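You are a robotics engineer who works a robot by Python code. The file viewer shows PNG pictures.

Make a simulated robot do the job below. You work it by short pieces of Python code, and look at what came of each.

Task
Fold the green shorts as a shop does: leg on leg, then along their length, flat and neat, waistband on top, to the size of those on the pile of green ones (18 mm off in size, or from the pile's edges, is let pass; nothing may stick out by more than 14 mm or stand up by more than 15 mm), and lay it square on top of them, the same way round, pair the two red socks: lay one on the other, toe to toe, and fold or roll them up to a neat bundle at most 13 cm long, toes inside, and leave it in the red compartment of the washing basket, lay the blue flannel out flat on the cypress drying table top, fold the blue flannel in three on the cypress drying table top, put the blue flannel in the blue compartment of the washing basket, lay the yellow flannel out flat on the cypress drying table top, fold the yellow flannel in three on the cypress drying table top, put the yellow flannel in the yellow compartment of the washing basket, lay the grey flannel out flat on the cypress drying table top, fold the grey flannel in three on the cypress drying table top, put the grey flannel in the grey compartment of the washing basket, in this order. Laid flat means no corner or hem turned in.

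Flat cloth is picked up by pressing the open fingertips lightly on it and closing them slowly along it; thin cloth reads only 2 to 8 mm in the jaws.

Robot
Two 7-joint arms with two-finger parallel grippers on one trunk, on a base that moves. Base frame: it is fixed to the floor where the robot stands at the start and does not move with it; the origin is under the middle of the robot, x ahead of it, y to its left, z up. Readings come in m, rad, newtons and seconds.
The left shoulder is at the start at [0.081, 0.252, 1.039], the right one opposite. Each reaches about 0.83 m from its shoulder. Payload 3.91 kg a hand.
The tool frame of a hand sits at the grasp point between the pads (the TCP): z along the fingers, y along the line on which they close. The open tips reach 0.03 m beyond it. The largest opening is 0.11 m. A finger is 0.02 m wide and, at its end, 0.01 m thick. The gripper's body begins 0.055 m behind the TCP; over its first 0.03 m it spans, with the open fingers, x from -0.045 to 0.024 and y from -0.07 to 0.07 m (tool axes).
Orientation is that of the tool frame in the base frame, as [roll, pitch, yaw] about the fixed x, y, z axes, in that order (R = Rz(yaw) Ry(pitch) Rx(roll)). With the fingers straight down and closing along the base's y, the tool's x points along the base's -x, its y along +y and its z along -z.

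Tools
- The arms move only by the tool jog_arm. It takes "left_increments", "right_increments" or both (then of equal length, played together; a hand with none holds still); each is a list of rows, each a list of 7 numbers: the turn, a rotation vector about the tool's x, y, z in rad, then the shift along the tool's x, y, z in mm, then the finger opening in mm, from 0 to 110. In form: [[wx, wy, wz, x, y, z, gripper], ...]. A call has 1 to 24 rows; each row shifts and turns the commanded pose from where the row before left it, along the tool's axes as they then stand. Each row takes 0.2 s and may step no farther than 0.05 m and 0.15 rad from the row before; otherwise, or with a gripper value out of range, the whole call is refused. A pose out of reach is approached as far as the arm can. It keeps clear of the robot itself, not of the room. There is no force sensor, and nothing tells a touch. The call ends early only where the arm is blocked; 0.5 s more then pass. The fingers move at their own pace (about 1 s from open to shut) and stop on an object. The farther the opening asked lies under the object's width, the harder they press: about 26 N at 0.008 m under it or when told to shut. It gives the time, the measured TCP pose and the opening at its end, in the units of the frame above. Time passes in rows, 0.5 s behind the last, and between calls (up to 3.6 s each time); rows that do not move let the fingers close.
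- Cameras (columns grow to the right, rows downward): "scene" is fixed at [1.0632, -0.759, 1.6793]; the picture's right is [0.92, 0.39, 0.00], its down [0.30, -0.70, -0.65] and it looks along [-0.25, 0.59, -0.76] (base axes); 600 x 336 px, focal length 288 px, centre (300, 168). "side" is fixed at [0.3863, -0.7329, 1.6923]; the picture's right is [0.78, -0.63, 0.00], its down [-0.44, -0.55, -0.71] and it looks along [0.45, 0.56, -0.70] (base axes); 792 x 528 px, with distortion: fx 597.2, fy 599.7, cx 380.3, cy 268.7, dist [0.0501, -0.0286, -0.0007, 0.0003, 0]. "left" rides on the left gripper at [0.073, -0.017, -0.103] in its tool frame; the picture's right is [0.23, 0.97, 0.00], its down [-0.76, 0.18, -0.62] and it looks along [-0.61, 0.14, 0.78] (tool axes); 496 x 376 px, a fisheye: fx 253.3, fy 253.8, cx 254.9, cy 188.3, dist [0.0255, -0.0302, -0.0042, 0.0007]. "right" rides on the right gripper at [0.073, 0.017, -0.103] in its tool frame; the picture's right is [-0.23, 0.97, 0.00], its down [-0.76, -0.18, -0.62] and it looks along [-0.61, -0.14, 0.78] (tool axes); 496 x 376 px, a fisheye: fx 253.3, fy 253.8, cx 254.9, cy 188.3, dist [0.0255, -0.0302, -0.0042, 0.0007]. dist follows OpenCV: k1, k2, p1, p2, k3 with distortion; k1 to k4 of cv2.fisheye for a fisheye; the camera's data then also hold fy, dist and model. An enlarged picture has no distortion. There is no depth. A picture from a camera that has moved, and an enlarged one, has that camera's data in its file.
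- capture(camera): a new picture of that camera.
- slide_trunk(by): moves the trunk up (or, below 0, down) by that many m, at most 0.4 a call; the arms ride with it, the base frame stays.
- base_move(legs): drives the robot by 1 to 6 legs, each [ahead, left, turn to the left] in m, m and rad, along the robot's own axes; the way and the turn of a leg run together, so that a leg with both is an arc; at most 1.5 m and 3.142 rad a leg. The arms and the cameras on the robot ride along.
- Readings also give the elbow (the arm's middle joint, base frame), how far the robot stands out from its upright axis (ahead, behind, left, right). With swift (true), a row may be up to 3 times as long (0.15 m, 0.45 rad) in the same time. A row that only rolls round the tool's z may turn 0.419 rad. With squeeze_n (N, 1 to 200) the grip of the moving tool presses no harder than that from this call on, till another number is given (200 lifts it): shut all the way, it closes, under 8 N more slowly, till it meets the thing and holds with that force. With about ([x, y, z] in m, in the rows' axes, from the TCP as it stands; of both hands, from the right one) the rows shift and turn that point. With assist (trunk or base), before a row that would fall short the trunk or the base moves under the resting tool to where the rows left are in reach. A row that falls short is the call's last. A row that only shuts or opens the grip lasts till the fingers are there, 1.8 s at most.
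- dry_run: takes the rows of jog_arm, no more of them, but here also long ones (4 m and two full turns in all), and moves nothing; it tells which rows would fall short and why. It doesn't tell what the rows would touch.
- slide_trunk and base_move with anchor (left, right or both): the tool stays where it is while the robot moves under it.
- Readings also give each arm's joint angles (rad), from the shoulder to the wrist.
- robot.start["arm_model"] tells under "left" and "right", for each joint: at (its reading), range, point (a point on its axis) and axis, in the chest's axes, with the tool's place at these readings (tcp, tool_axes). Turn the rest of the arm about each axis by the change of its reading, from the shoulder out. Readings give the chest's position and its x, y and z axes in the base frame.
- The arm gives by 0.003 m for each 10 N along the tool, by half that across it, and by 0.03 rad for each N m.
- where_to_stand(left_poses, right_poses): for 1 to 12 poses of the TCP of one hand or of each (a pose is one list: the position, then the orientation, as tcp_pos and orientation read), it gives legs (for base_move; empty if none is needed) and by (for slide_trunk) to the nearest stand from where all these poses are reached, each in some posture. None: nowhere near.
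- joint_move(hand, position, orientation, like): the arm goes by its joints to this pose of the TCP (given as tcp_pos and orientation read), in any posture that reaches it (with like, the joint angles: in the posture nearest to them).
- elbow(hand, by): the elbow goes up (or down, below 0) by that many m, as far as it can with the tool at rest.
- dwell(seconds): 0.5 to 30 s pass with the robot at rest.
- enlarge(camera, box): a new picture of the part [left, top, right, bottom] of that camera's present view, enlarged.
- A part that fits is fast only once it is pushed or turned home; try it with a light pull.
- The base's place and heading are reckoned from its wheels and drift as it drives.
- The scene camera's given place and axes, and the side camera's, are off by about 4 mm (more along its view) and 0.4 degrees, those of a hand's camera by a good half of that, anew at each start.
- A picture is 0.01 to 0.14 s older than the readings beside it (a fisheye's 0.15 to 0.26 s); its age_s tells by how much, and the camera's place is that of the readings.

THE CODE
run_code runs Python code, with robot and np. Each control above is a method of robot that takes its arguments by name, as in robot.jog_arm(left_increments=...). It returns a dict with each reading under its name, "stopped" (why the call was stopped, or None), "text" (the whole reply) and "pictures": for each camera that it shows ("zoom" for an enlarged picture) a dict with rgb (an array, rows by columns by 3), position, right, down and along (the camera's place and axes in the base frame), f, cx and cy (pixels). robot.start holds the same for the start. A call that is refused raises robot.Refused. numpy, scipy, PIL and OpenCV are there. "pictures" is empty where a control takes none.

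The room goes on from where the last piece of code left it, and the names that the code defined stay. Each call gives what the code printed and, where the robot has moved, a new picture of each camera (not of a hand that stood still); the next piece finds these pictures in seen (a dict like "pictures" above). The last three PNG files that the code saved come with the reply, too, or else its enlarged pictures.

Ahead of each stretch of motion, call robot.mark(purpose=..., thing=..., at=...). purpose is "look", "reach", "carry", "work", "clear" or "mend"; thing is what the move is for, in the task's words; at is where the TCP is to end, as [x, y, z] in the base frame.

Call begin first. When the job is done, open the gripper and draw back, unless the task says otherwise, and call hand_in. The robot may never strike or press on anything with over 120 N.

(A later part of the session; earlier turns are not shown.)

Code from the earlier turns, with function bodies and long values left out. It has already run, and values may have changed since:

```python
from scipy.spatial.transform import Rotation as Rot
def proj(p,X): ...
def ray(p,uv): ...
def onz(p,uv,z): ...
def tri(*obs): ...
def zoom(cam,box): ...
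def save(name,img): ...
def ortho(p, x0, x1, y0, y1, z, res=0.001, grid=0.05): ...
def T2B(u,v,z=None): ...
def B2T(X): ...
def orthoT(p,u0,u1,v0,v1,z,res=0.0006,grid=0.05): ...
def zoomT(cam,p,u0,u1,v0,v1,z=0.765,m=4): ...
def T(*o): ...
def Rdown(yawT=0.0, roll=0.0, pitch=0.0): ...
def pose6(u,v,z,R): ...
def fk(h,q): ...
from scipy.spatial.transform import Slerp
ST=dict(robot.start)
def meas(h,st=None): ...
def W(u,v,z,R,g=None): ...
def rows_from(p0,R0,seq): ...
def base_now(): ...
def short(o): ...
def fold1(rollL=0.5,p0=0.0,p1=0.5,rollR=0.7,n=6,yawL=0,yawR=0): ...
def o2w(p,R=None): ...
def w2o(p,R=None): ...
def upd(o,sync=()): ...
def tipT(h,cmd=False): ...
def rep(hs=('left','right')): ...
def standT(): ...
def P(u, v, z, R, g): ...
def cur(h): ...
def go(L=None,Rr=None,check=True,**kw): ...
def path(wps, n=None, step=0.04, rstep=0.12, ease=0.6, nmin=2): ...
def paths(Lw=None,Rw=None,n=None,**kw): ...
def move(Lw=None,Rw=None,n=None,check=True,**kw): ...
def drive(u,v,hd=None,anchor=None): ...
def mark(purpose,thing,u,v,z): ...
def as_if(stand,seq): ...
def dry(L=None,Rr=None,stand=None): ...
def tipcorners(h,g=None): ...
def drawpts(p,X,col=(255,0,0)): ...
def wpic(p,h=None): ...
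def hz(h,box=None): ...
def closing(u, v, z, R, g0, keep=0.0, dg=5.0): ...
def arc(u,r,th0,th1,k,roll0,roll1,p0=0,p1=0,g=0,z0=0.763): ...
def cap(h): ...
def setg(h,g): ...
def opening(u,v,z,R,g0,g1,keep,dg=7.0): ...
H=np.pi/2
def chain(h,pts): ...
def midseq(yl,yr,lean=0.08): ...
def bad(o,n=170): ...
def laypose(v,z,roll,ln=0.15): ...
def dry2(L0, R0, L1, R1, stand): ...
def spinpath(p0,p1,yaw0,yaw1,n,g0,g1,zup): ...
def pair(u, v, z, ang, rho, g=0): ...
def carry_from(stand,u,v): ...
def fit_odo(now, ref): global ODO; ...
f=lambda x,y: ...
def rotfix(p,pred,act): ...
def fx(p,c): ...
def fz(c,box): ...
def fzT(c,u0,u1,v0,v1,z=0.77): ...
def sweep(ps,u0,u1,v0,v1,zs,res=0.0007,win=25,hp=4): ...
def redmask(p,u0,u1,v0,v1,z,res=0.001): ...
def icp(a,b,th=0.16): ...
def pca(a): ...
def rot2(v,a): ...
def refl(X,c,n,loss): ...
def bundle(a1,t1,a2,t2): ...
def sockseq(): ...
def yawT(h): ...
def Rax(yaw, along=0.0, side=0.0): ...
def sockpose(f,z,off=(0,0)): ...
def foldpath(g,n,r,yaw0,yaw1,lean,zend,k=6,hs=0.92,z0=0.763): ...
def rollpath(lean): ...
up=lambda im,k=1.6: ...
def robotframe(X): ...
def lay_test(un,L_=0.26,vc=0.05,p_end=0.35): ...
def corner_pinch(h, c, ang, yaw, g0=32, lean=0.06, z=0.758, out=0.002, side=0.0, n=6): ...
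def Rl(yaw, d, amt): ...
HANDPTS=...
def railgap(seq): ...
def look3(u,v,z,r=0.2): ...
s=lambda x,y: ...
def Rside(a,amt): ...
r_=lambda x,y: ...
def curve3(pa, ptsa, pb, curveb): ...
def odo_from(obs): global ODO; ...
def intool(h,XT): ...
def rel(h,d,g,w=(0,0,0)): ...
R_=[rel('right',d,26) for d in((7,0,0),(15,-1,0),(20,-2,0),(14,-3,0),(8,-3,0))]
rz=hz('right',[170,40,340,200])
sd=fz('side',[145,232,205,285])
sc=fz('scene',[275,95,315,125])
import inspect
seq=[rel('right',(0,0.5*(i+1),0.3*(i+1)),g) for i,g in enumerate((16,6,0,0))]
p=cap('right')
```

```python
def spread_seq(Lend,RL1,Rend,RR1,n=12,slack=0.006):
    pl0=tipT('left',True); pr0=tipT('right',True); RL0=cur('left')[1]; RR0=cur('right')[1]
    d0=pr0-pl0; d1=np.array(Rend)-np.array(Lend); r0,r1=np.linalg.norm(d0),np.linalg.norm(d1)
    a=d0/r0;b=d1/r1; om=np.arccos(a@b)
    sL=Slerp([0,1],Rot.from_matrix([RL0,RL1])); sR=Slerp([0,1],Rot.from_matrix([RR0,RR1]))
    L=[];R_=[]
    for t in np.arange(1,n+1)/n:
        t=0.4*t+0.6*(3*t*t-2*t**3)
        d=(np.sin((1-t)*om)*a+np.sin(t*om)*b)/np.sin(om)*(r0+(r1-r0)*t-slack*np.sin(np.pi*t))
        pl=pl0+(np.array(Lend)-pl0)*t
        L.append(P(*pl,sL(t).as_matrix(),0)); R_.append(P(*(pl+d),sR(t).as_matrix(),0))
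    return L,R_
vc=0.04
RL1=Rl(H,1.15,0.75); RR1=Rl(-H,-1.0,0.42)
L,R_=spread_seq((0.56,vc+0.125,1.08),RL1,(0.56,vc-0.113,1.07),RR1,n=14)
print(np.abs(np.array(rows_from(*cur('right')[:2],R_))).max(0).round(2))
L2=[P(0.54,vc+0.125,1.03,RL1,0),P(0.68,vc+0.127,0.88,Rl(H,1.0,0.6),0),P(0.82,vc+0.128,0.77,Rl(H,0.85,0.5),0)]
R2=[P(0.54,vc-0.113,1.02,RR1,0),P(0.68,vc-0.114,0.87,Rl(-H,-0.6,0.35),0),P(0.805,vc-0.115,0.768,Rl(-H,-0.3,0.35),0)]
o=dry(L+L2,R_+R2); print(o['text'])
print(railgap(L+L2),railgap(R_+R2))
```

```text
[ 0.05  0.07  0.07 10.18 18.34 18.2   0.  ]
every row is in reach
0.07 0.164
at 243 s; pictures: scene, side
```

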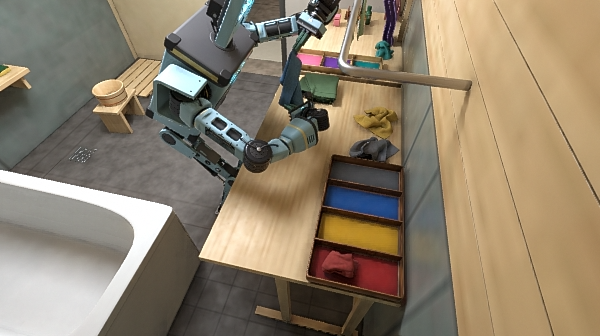

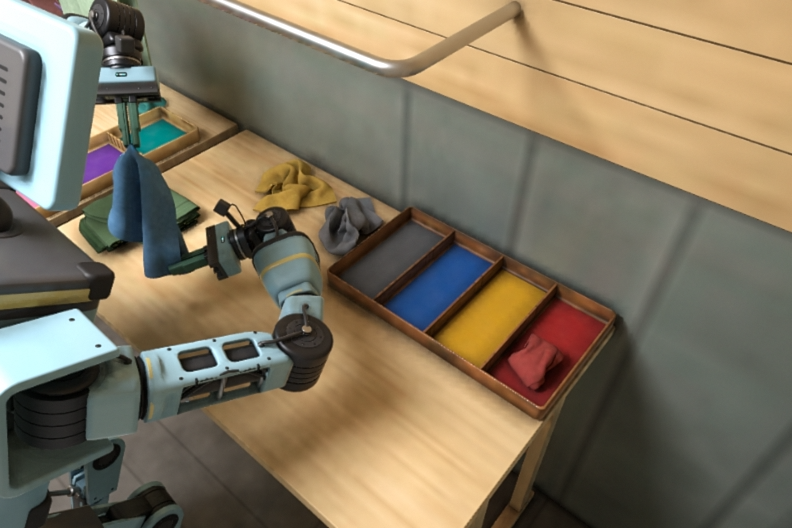

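```python
mark('work','blue flannel',0.56,vc-0.113,1.07)
L,R_=spread_seq((0.56,vc+0.125,1.08),RL1,(0.56,vc-0.113,1.07),RR1,n=12)
go(L,R_); rep()
save('s.png',fzT('side',0.5,0.7,-0.15,0.25,0.95)['rgb'])
save('c.png',fzT('scene',0.45,0.75,-0.2,0.3,0.95)['rgb'])
```

```text
left tip [0.5601 0.1659 1.0799] err mm [-0.   0.9 -0.1] rot [ 0.002  0.003 -0.002] grip 0.003 q [2.234, 0.908, -0.967, 2.107, -0.717, 1.475, -0.127]
right tip [ 0.56   -0.0721  1.0688] err mm [-0.2  0.9 -1.2] rot [-0.001  0.001 -0.001] grip 0.0031 q [2.639, 0.81, -1.375, 2.047, -0.703, 1.571, -0.176]
t 245.4 base [ 0.225   0.0517 -0.0204] chest [0.2883, 0.1111, 1.0502] None
at 246 s; pictures: scene, right, left, side, s.png, c.png
```

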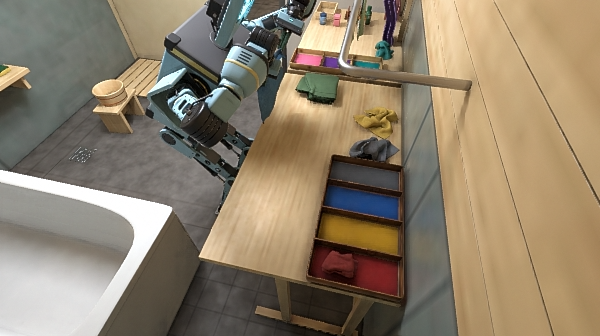

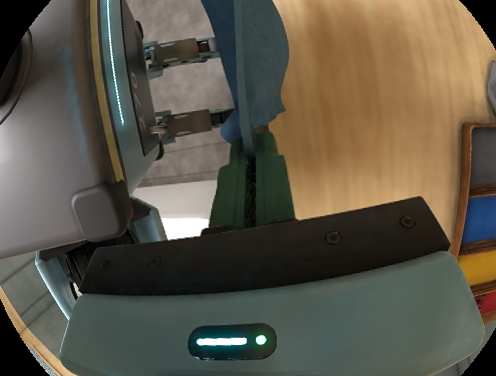

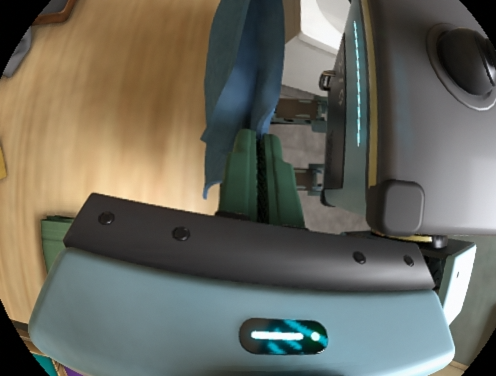

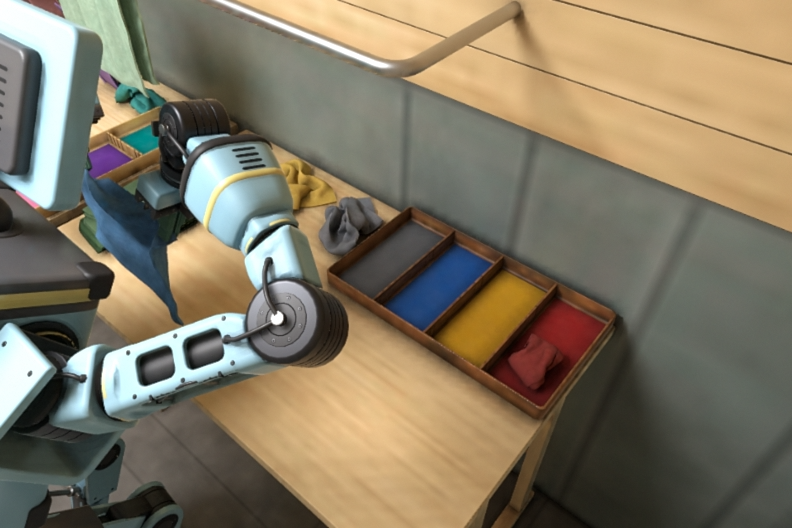

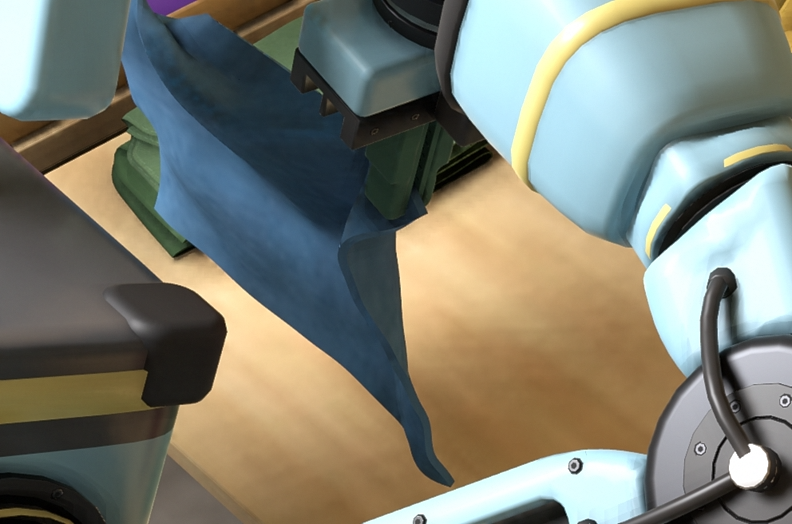

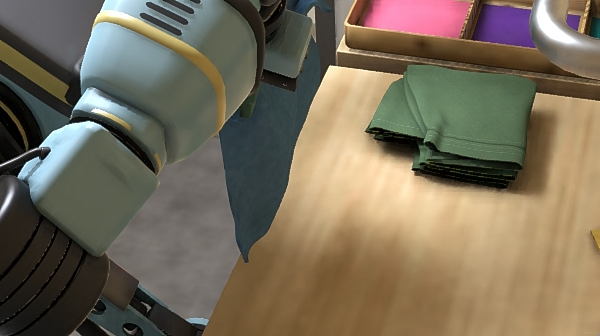

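```python
ps=fzT('side',0.5,0.7,-0.15,0.25,0.95); pc=fzT('scene',0.45,0.75,-0.2,0.3,0.95)
pl=cap('left'); pr=cap('right')
print(T((ps,(452,485)),(pc,(246,261))))
print(T((ps,(160,203)),(pl,(205,197))))
print(T((ps,(452,485)),(pr,(270,128))))
save('l.png',up(pl['rgb'])); save('r.png',up(pr['rgb']))
```

```text
(array([ 0.5415, -0.0646,  0.868 ]), [0.0011, 0.0011])
(array([0.5449, 0.2067, 0.917 ]), [0.0034, 0.0034])
(array([ 0.5287, -0.0793,  0.8881]), [0.0065, 0.0065])
at 249 s; pictures: l.png, r.png
```

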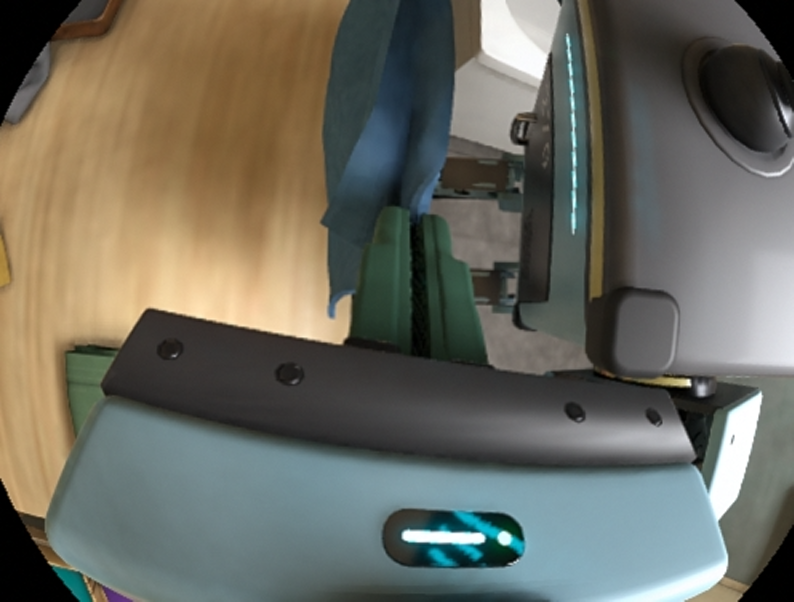

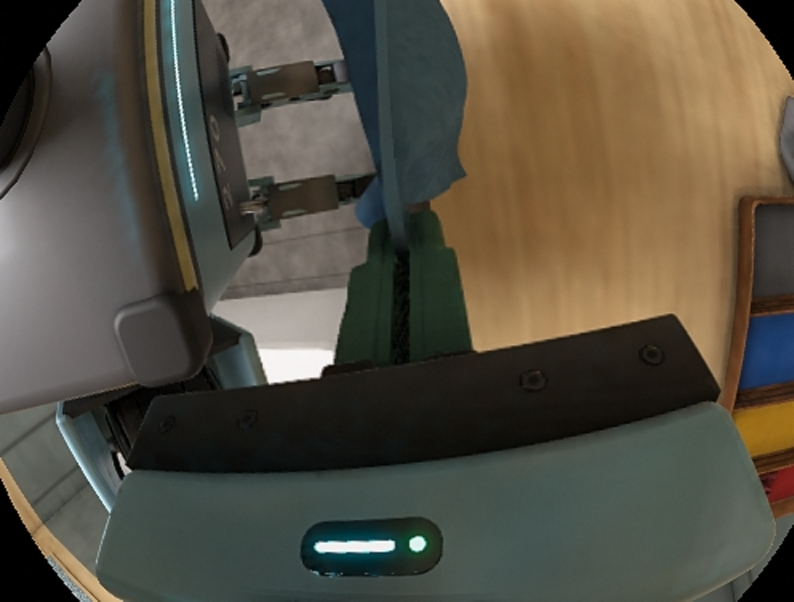

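```python
print(T((ps,(210,13)),(pl,(201,139))))
print(T((ps,(427,208)),(pr,(254,165))))
z1=fzT('side',0.52,0.62,0.08,0.22,1.06); save('s.png',z1['rgb'])
z2=hz('left',[150,0,350,220]); save('l.png',z2['rgb'])
z3=hz('right',[170,0,340,190]); save('r.png',z3['rgb'])
```

```text
(array([0.5901, 0.159 , 1.0537]), [0.0033, 0.0033])
(array([ 0.5623, -0.0836,  1.0683]), [0.0058, 0.0058])
at 249 s; pictures: s.png, l.png, r.png
```

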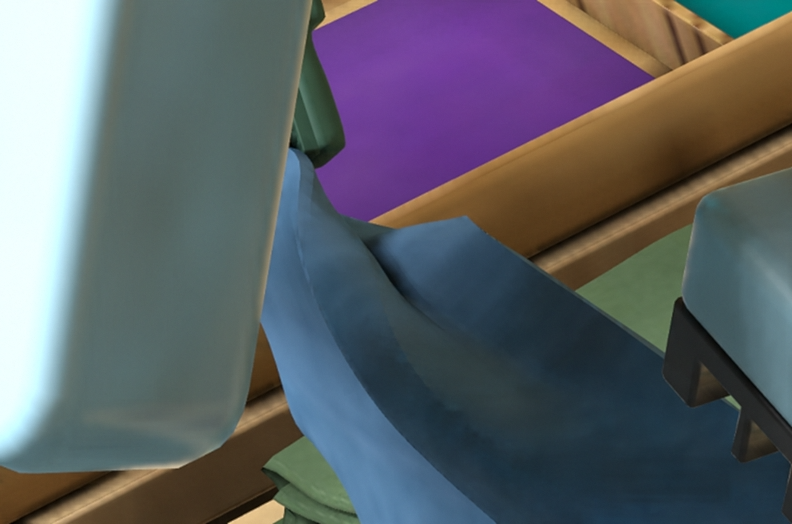

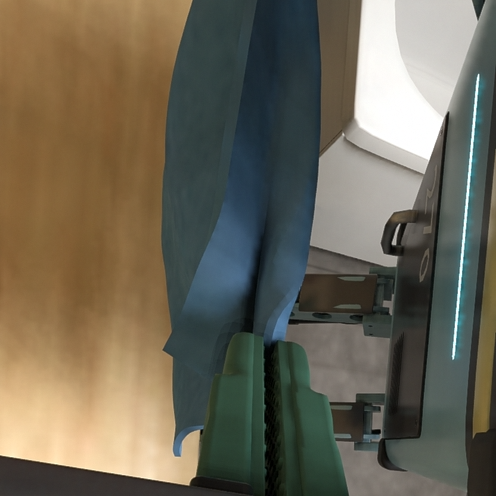

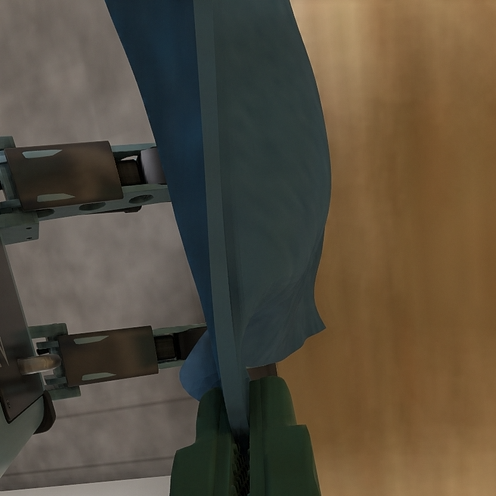

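```python
Lw=[P(0.54,0.128,0.955,Rl(1.8,1.15,0.68),0),P(0.585,0.124,0.905,Rl(2.05,1.15,0.62),0),P(0.745,0.122,0.805,Rl(2.75,1.15,0.52),0)]
Rw=[P(0.54,-0.108,0.985,Rl(-H,-0.9,0.42),0),P(0.59,-0.112,0.935,Rl(-H,-0.6,0.4),0),P(0.778,-0.112,0.805,Rl(-H,-0.15,0.42),0)]
L,R_=paths(Lw,Rw,n=16)
print([round(float(np.linalg.norm((a[0]+0.03*a[1][:,2])-(b[0]+0.03*b[1][:,2]))),3) for a,b in zip(L,R_)])
print(bad(dry(L,R_)))
X=B2T(L[-1][0]+HANDPTS@L[-1][1].T); m=X[:,1]>0.24; print(X[m][np.argsort(X[m][:,2])[:3]].round(3) if m.any() else None)
mark('work','blue flannel',0.778,-0.112,0.805)
go(L,R_); rep()
save('s.png',fzT('side',0.5,0.85,-0.17,0.2,0.78)['rgb'])
save('c.png',fzT('scene',0.5,0.85,-0.17,0.2,0.78)['rgb'])
```

```text
[0.239, 0.24, 0.24, 0.239, 0.237, 0.239, 0.239, 0.238, 0.237, 0.237, 0.236, 0.236, 0.236, 0.236, 0.236, 0.236]
{}
[[0.75  0.261 0.892]
 [0.813 0.278 0.961]
 [0.858 0.256 0.996]]
left tip [0.745  0.1237 0.8046] err mm [-0.3  1.6 -0.4] rot [ 0.    -0.001 -0.004] grip 0.0028 q [2.014, 0.613, -1.503, 1.609, -1.239, 1.285, 0.546]
right tip [ 0.7768 -0.1121  0.8049] err mm [-1.1 -0.5 -0.1] rot [ 0.003  0.001 -0.006] grip 0.0031 q [2.176, 0.408, -1.721, 1.166, -1.171, 1.712, -0.826]
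t 252.3 base [ 0.225   0.0517 -0.0204] chest [0.2883, 0.1112, 1.0501] None
at 252 s; pictures: scene, right, left, side, s.png, c.png
```

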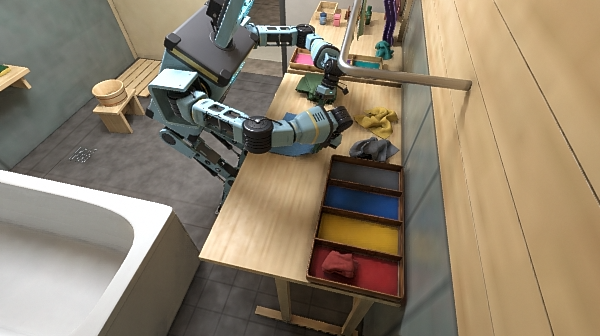

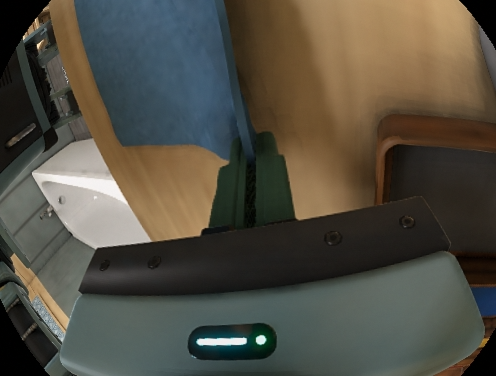

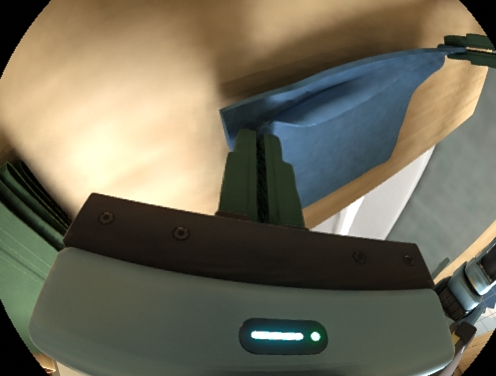

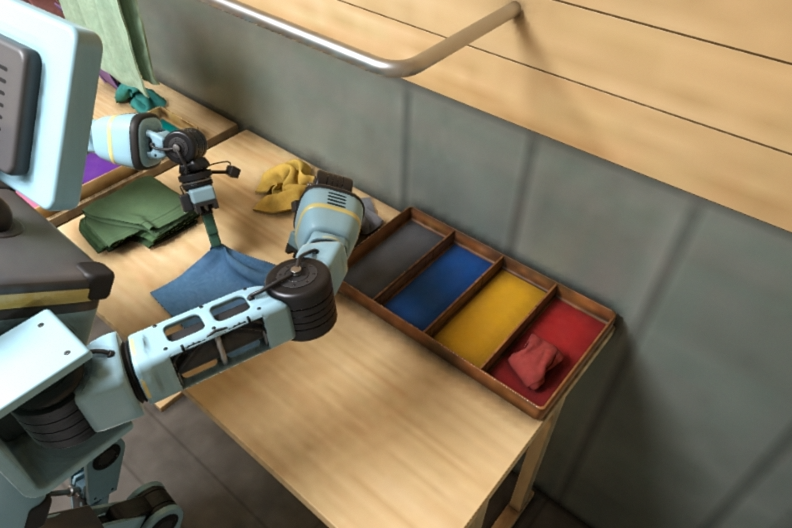

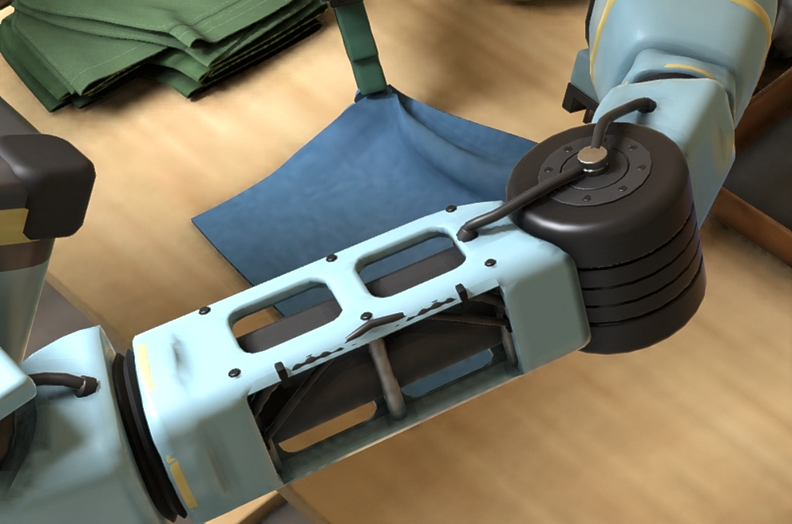

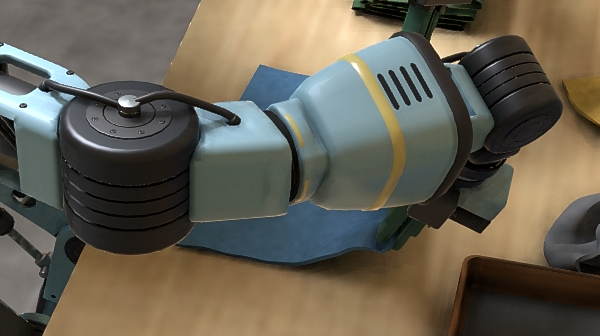

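```python
pl=cap('left'); pr=cap('right')
z2=hz('left',[190,60,330,180]); save('l.png',z2['rgb'])
z1=fzT('side',0.70,0.80,0.07,0.17,0.79); save('s.png',z1['rgb'])
z3=fzT('scene',0.70,0.82,0.05,0.19,0.79); save('c.png',z3['rgb'])
for z in (0.762,0.775,0.79,0.805,0.82):
    X=B2T(onz(pl,(221,110),z)) ; print(z,X.round(4),np.linalg.norm(X-tipT('left')).round(4))
ps=fzT('side',0.5,0.85,-0.17,0.2,0.78); pc=fzT('scene',0.5,0.85,-0.17,0.2,0.78)
print(T((ps,(191,218)),(pc,(260,65))), B2T(onz(pc,(178,247),0.764)), B2T(onz(pr,(122,144),0.764)))
```

```text
0.762 [0.7515 0.1261 0.762 ] 0.0431
0.775 [0.7596 0.1298 0.775 ] 0.0336
0.79 [0.769  0.1342 0.79  ] 0.03
0.805 [0.7784 0.1385 0.805 ] 0.0366
0.82 [0.7878 0.1428 0.82  ] 0.0494
(array([0.5814, 0.1505, 0.7688]), [0.0003, 0.0003]) [ 0.5724 -0.1283  0.764 ] [ 0.57   -0.1223  0.764 ]
at 252 s; pictures: l.png, s.png, c.png
```

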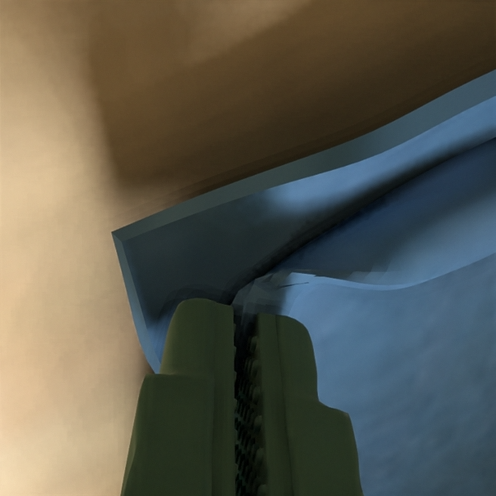

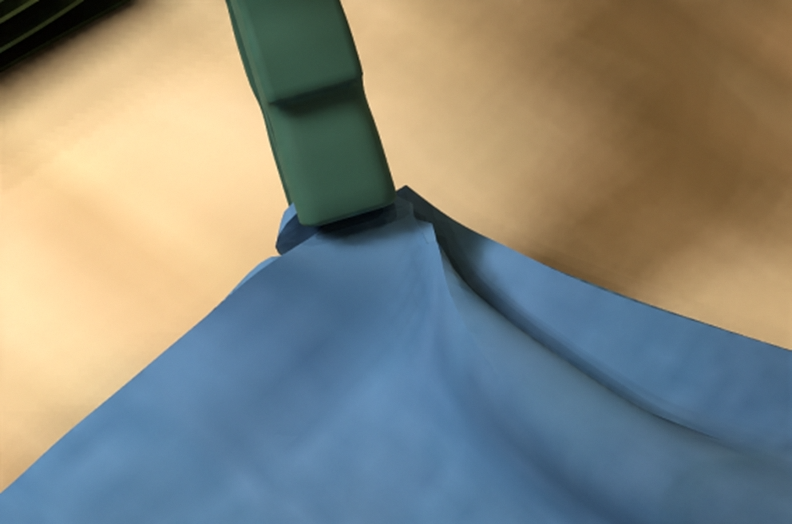

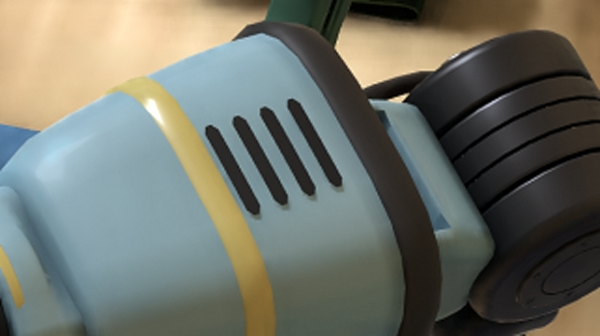

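```python
print(T((z1,(405,187)),(z2,(113,232))))
RLe=Rl(2.75,1.15,0.5); RRe=Rl(-H,-0.15,0.38)
Le=(0.763,0.128,0.776); Re=(0.797,-0.113,0.769)
L,R_=paths([P(*Le,RLe,0)],[P(*Re,RRe,0)],n=4)
mark('work','blue flannel',*Re)
go(L,R_)
mark('clear','blue flannel',0.81,-0.125,0.84)
L=[P(Le[0]+0.0005*i,Le[1]+0.001*i,Le[2]+0.001*i,RLe,g) for i,g in enumerate((10,20,28),1)]
R_=[P(Re[0]+0.0005*i,Re[1],Re[2]+0.0007*i,RRe,g) for i,g in enumerate((9,17,24),1)]
L+=path([L[-1],P(0.775,0.145,0.815,Rl(2.6,1.15,0.45),36),P(0.77,0.155,0.87,Rl(2.2,1.3,0.35),40)],n=6)
R_+=path([R_[-1],P(0.812,-0.118,0.81,RRe,34),P(0.80,-0.13,0.87,Rl(-H,-0.8,0.3),40)],n=6)
go(L,R_); rep()
save('s.png',fzT('side',0.5,0.85,-0.17,0.2,0.78)['rgb'])
pl=cap('left'); pr=cap('right')
save('l.png',orthoT(pl,0.5,0.9,-0.2,0.22,0.764)); save('r.png',orthoT(pr,0.5,0.9,-0.2,0.22,0.764))
```

```text
(array([0.7672, 0.1355, 0.7886]), [0.0016, 0.0016])
left tip [0.7698 0.1563 0.8708] err mm [-0.5  1.1  0.8] rot [ 0.005 -0.002  0.003] grip 0.0398 q [2.14, 0.621, -1.44, 1.62, -1.325, 1.457, 0.072]
right tip [ 0.8001 -0.1287  0.8696] err mm [-0.2  1.3 -0.4] rot [-0.001 -0.001 -0.003] grip 0.0393 q [2.272, 0.567, -1.641, 1.314, -1.178, 1.599, -0.831]
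t 256.1 base [ 0.225   0.0517 -0.0204] chest [0.2884, 0.1113, 1.0499] None
at 256 s; pictures: scene, right, left, side, s.png, l.png, r.png
```

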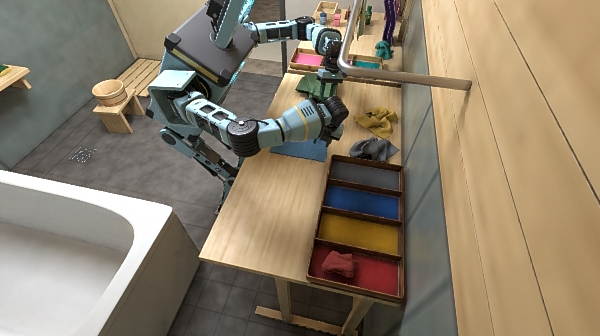

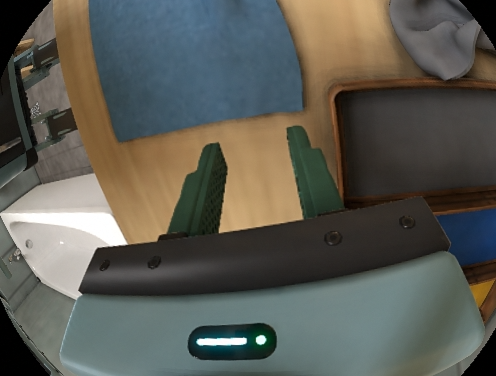

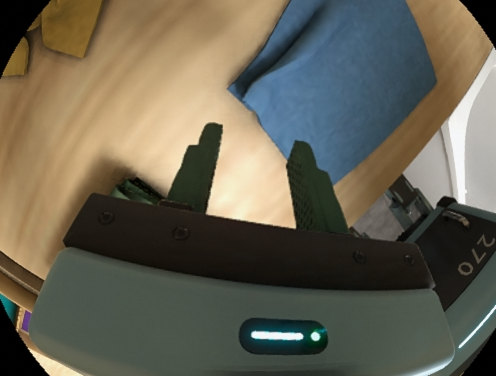

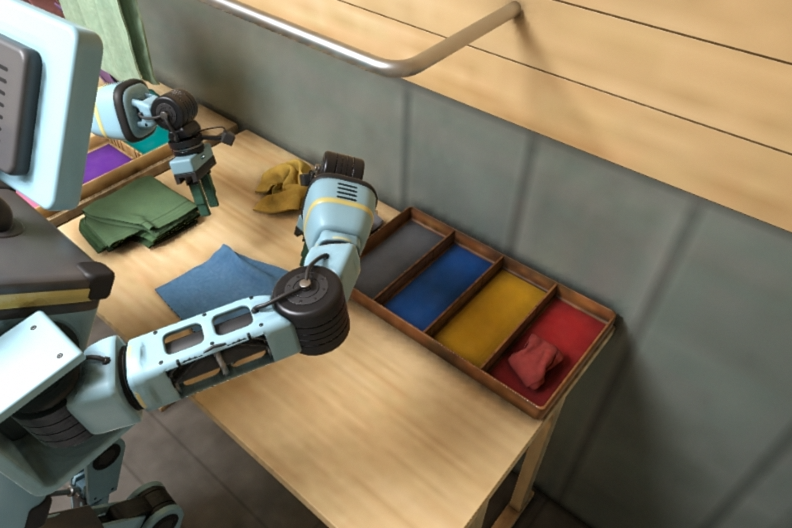

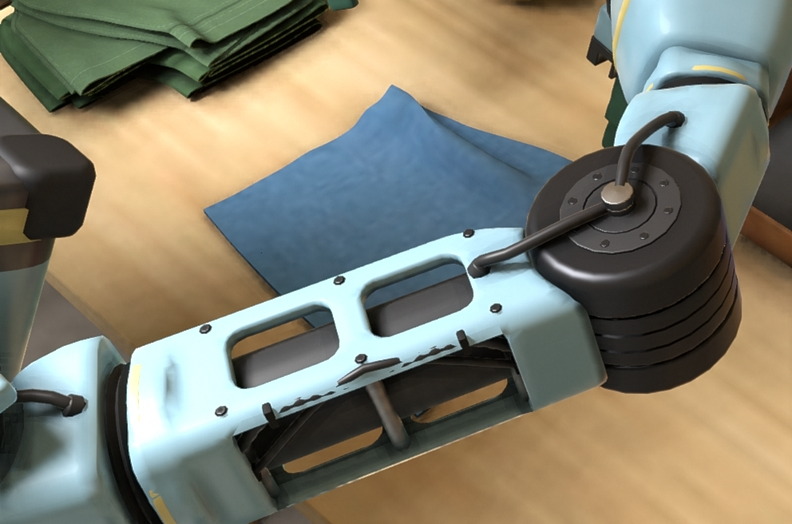

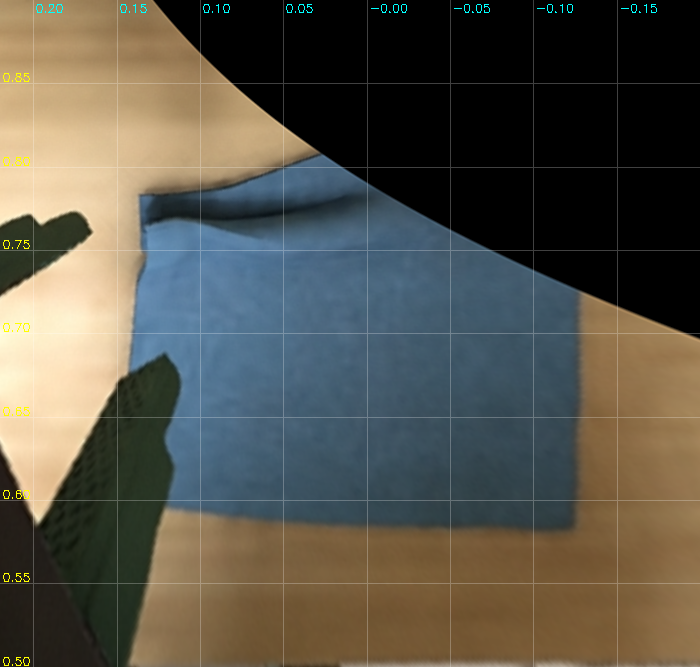

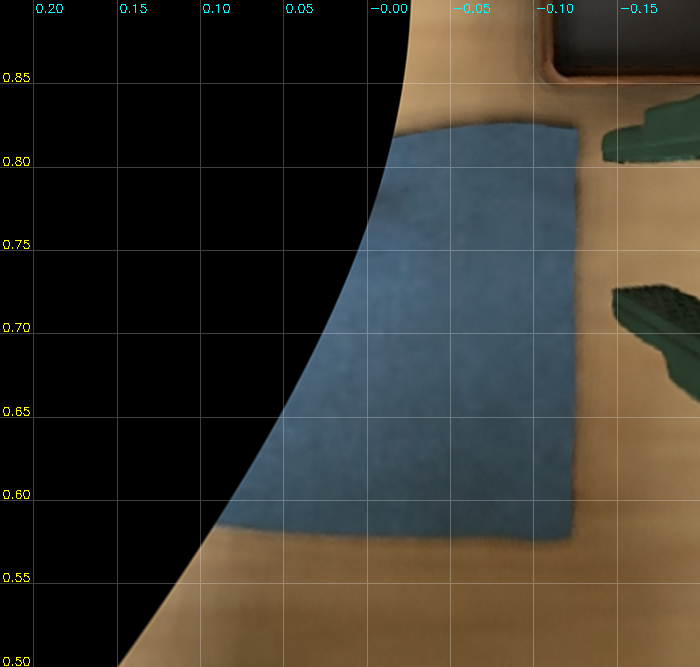

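```python
z2=hz('left',[205,10,345,140]); save('l.png',z2['rgb'])
z1=fzT('side',0.72,0.84,0.02,0.17,0.77); save('s.png',z1['rgb'])
z3=fzT('scene',0.70,0.86,0.0,0.19,0.77); save('c.png',z3['rgb'])
```

```text
at 256 s; pictures: l.png, s.png, c.png
```

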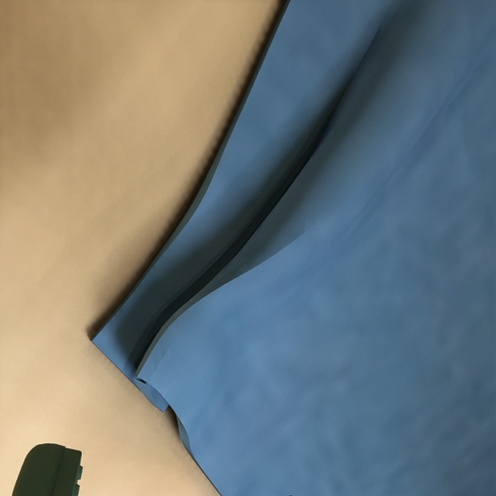

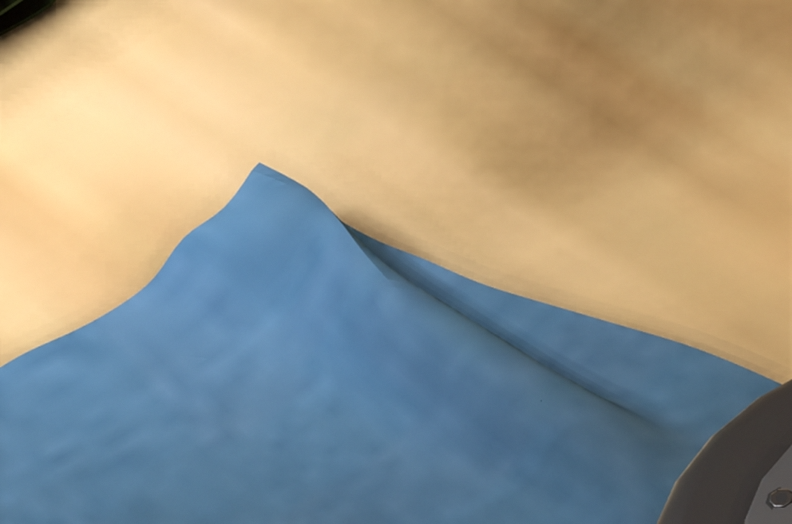

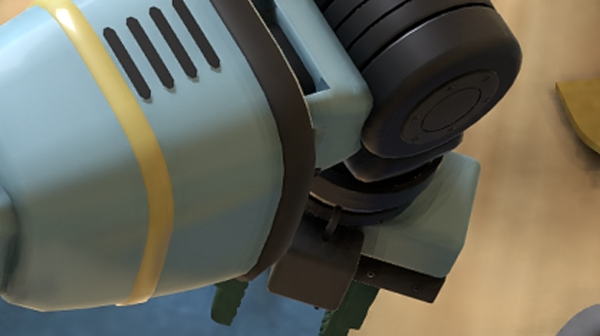

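```python
print(T((z1,(260,163)),(z2,(137,378))))
print(B2T(z2['position']))
for px in [(92,340),(150,268),(200,200),(245,100),(288,0)]: print(B2T(onz(z2,px,0.765)).round(4))
for px in [(345,222),(500,288),(700,347),(780,383)]: print('s',B2T(onz(z1,px,0.765)).round(4))
print(curve3(z1,[(260,163),(305,185),(345,225),(400,280),(520,352),(650,420)],z2,[(137,378),(165,322),(235,255),(300,170),(350,80),(385,20)]))
```

```text
(array([0.7694, 0.1362, 0.7869]), [0.0011, 0.0011])
[0.8395 0.1522 1.0058]
[0.7824 0.1365 0.765 ]
[0.7843 0.1082 0.765 ]
[0.787  0.0838 0.765 ]
[0.7967 0.0568 0.765 ]
[0.806  0.0324 0.765 ]
s [0.7812 0.121  0.765 ]
s [0.7922 0.0661 0.765 ]
s [0.8129 0.0054 0.765 ]
s [ 0.8177 -0.022   0.765 ]
[[0.7694 0.1362 0.7869]
 [0.773  0.1234 0.7836]
 [0.7726 0.1067 0.7785]
 [0.7708 0.0817 0.7739]
 [0.7767 0.0386 0.7688]
 [0.7849 0.0031 0.757 ]]
at 256 s; pictures: none, as the robot has not moved
```

```python
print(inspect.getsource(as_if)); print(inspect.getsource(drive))
o=robot.dwell(seconds=0.5) if False else None
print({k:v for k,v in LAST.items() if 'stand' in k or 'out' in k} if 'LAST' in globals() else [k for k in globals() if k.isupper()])
def sidefold(ug,v0,v1,yaw,lean1=0.35,side=0.0,k=4):
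    sgn=np.sign(v1-v0); r=abs(v1-v0)/2; out=[]
    yy=np.cos(yaw)  # +1: tool y along +v
    for f in np.linspace(0,1,k+1):
        th=np.pi*f
        out.append(P(ug,v0+sgn*r*(1-np.cos(th)),0.763+0.9*r*np.sin(th)+0.012*f,Rax(yaw,np.sign(yy)*sgn*(-0.15+(lean1+0.15)*f),side),0))
    return out
for stand in [None,(0.25,0.0,0.0),(0.27,0.12,-0.35),(0.27,0.18,-0.5)]:
    print('stand',stand)
    for name,(v0,v1) in (('L>R',(0.135,-0.02)),('R>L',(-0.11,0.045))):
        for asg in ('Lfar','Lnear'):
            if asg=='Lfar': L=sidefold(0.82,v0,v1,np.pi-0.01); R_=sidefold(0.60,v0,v1,0.0)
            else: L=sidefold(0.60,v0,v1,0.0); R_=sidefold(0.82,v0,v1,0.0,side=-0.2)
            hi=lambda s:[(s[0][0]+np.array([0,0,0.08]),s[0][1],0)]+s
            try: print(name,asg,bad(dry(hi(L),hi(R_),stand),110))
            except Exception as e: print(name,asg,'EX',str(e)[:100])
```

```text
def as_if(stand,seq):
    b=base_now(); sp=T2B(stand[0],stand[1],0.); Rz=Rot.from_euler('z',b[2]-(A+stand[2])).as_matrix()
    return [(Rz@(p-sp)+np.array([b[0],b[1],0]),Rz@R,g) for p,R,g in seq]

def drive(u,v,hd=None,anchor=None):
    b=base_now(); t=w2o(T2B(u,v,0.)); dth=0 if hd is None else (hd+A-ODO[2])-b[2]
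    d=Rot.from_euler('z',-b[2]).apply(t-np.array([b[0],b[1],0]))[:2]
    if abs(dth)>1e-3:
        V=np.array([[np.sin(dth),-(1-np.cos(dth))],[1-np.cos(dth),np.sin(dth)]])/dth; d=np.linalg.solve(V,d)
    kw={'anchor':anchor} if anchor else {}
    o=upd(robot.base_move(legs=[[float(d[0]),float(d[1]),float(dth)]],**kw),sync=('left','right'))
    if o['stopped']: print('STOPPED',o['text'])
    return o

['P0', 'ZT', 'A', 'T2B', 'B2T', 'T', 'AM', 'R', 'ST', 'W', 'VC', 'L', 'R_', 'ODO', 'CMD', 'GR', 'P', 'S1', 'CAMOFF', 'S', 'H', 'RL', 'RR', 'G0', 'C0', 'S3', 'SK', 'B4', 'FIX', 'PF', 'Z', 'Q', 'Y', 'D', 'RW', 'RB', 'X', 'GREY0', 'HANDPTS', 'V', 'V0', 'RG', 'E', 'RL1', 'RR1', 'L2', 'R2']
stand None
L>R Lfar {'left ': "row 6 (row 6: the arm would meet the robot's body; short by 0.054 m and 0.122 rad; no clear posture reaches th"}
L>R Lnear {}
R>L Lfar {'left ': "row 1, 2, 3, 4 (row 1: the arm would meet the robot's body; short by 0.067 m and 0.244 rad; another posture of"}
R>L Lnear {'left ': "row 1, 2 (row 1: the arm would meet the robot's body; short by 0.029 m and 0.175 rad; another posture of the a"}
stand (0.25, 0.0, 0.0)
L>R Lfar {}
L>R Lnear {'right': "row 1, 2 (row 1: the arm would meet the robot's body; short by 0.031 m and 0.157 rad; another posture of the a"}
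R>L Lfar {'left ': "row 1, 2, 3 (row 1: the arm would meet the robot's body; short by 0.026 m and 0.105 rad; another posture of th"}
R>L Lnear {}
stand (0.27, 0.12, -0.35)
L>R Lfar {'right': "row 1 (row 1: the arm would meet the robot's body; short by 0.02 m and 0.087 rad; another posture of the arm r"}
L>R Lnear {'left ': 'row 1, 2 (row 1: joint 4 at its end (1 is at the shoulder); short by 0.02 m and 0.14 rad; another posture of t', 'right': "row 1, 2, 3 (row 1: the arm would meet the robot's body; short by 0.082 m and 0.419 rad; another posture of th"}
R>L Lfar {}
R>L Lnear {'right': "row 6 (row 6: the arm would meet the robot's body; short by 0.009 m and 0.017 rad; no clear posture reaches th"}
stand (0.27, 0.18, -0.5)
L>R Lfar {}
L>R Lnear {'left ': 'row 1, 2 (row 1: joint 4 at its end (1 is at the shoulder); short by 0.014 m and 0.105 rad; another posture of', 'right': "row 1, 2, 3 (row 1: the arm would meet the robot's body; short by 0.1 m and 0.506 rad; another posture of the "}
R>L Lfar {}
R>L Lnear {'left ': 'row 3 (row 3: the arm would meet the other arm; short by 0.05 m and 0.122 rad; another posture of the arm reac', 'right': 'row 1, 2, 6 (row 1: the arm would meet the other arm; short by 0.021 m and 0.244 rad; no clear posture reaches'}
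at 256 s; pictures: scene, side
```

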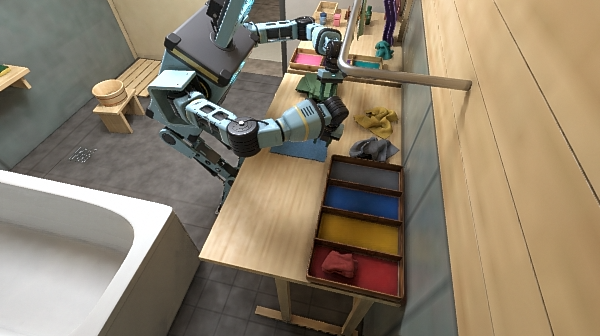

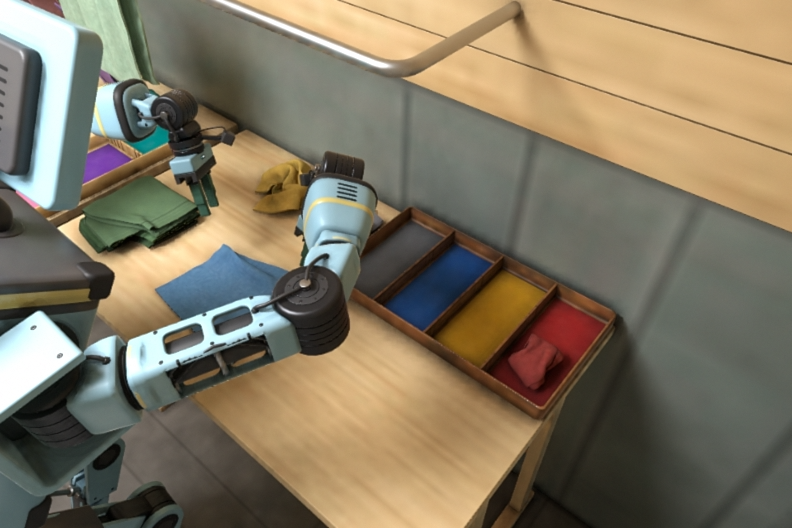

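```python
print(robot.start['text'][:1500] if 'text' in robot.start else robot.start.keys())
print({k:v for k,v in ST.items() if k not in ('pictures','text','arm_model')} if isinstance(ST,dict) else type(ST))
a=fz('scene',[120,60,330,260]); save('c.png',a['rgb'])
b=fz('side',[0,200,330,528]); save('s.png',b['rgb'])
```

```text
time_s: 0.0
left_tcp_pos: [0.4816, 0.3193, 1.1195]
left_orientation: [3.14, 0.001, -3.139]
left_grip_width: 0.1099
left_joint angles: [2.754, 0.899, -1.574, 1.604, -1.157, 2.011, -2.344]
left_elbow: [0.271, 0.4947, 1.1693]
right_tcp_pos: [0.3599, -0.0551, 1.113]
right_orientation: [3.14, 0.002, -3.141]
right_grip_width: 0.11
right_joint angles: [2.491, 0.305, -1.079, 1.855, -1.052, 2.011, -1.393]
right_elbow: [0.3837, -0.3265, 1.1591]
trunk travel left (down, up): [-0.3, 0.214]
robot x, y, heading: [0.0012, 0.0009, 0.004]
stands out: [0.535, 0.316, 0.562, 0.395]
chest position: [0.0643, -0.001, 1.0504]
chest axes: [[0.8328, 0.0, -0.5536], [0.0, 1.0, 0.0], [0.5536, 0.0, 0.8328]]
{'stopped': None, 'time_s': 256.1, 'left_tcp_pos': [0.7344, 0.3264, 0.899], 'left_orientation': [2.868, -0.213, -0.691], 'left_grip_width': 0.0398, 'left_joint angles': [2.14, 0.621, -1.44, 1.62, -1.325, 1.457, 0.072], 'left_elbow': [0.5012, 0.5866, 1.039], 'right_tcp_pos': [0.8326, 0.0397, 0.8983], 'right_orientation': [-2.93, -0.212, 1.763], 'right_grip_width': 0.0393, 'right_joint angles': [2.272, 0.567, -1.641, 1.314, -1.178, 1.599, -0.831], 'right_elbow': [0.6752, -0.2208, 1.0725], 'trunk travel left (down, up)': [-0.302, 0.213], 'robot x, y, heading': [0.2247, 0.0961, 0.198], 'stands out': [0.68, 0.315, 0.493, 0.476], 'chest position': [0.2884, 0.1113, 1.0499], 'chest axes': [[0.8161, 0.1694, -0.5525], [-0.2033, 0.9791, -0.0001], [0.541, 0.1124, 0.8335]], "left joints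 allow a turn about the tool's z of": [2.967, -2.967], "right joints allow a turn about the tool's z of": [4.189, -2.094], 'stopped in leg 1': "the robot was blocked (the scanner: something stands in the base's way); the commanded pose is now the measured one"}
at 256 s; pictures: c.png, s.png
```

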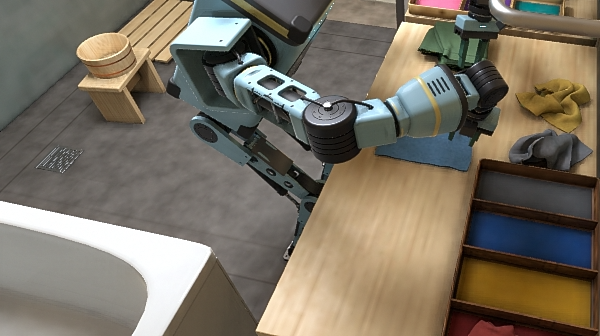

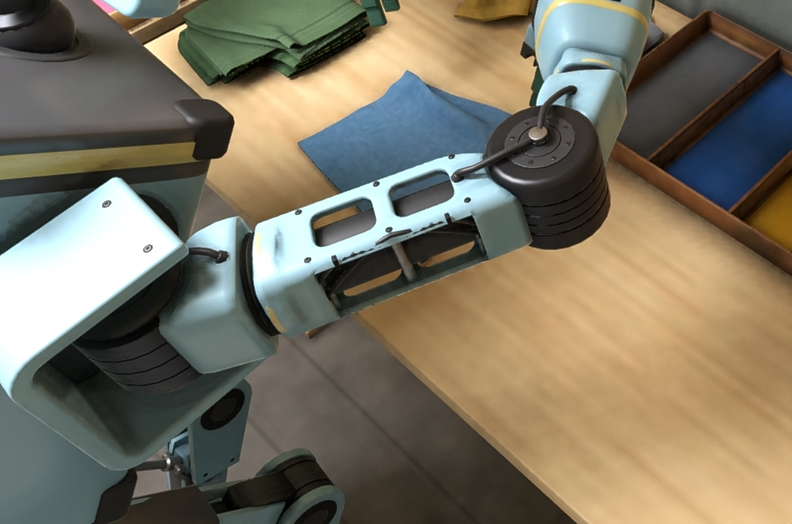

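```python
ref_l=cap('left'); ref_r=cap('right')
mark('reach','blue flannel',0.80,0.03,0.87)
drive(0.265,0.175,-0.5); rep()
pl=cap('left'); pr=cap('right')
save('l.png',orthoT(pl,0.5,0.9,-0.2,0.22,0.764)); save('r.png',orthoT(pr,0.5,0.9,-0.2,0.22,0.764))
save('s.png',orthoT(fzT('side',0.5,0.9,-0.2,0.22,0.764),0.5,0.9,-0.2,0.22,0.764))
```

```text
left tip [0.7974 0.0246 0.8687] err mm [0. 0. 0.] rot [0. 0. 0.] grip 0.0398 q [2.14, 0.621, -1.44, 1.618, -1.325, 1.457, 0.072]
right tip [ 0.697  -0.2444  0.8688] err mm [0. 0. 0.] rot [0. 0. 0.] grip 0.0393 q [2.271, 0.567, -1.641, 1.312, -1.178, 1.6, -0.833]
t 258.2 base [ 0.2688  0.1782 -0.4794] chest [0.3008, 0.2116, 1.0513] None
at 258 s; pictures: scene, right, left, side, l.png, r.png, s.png
```

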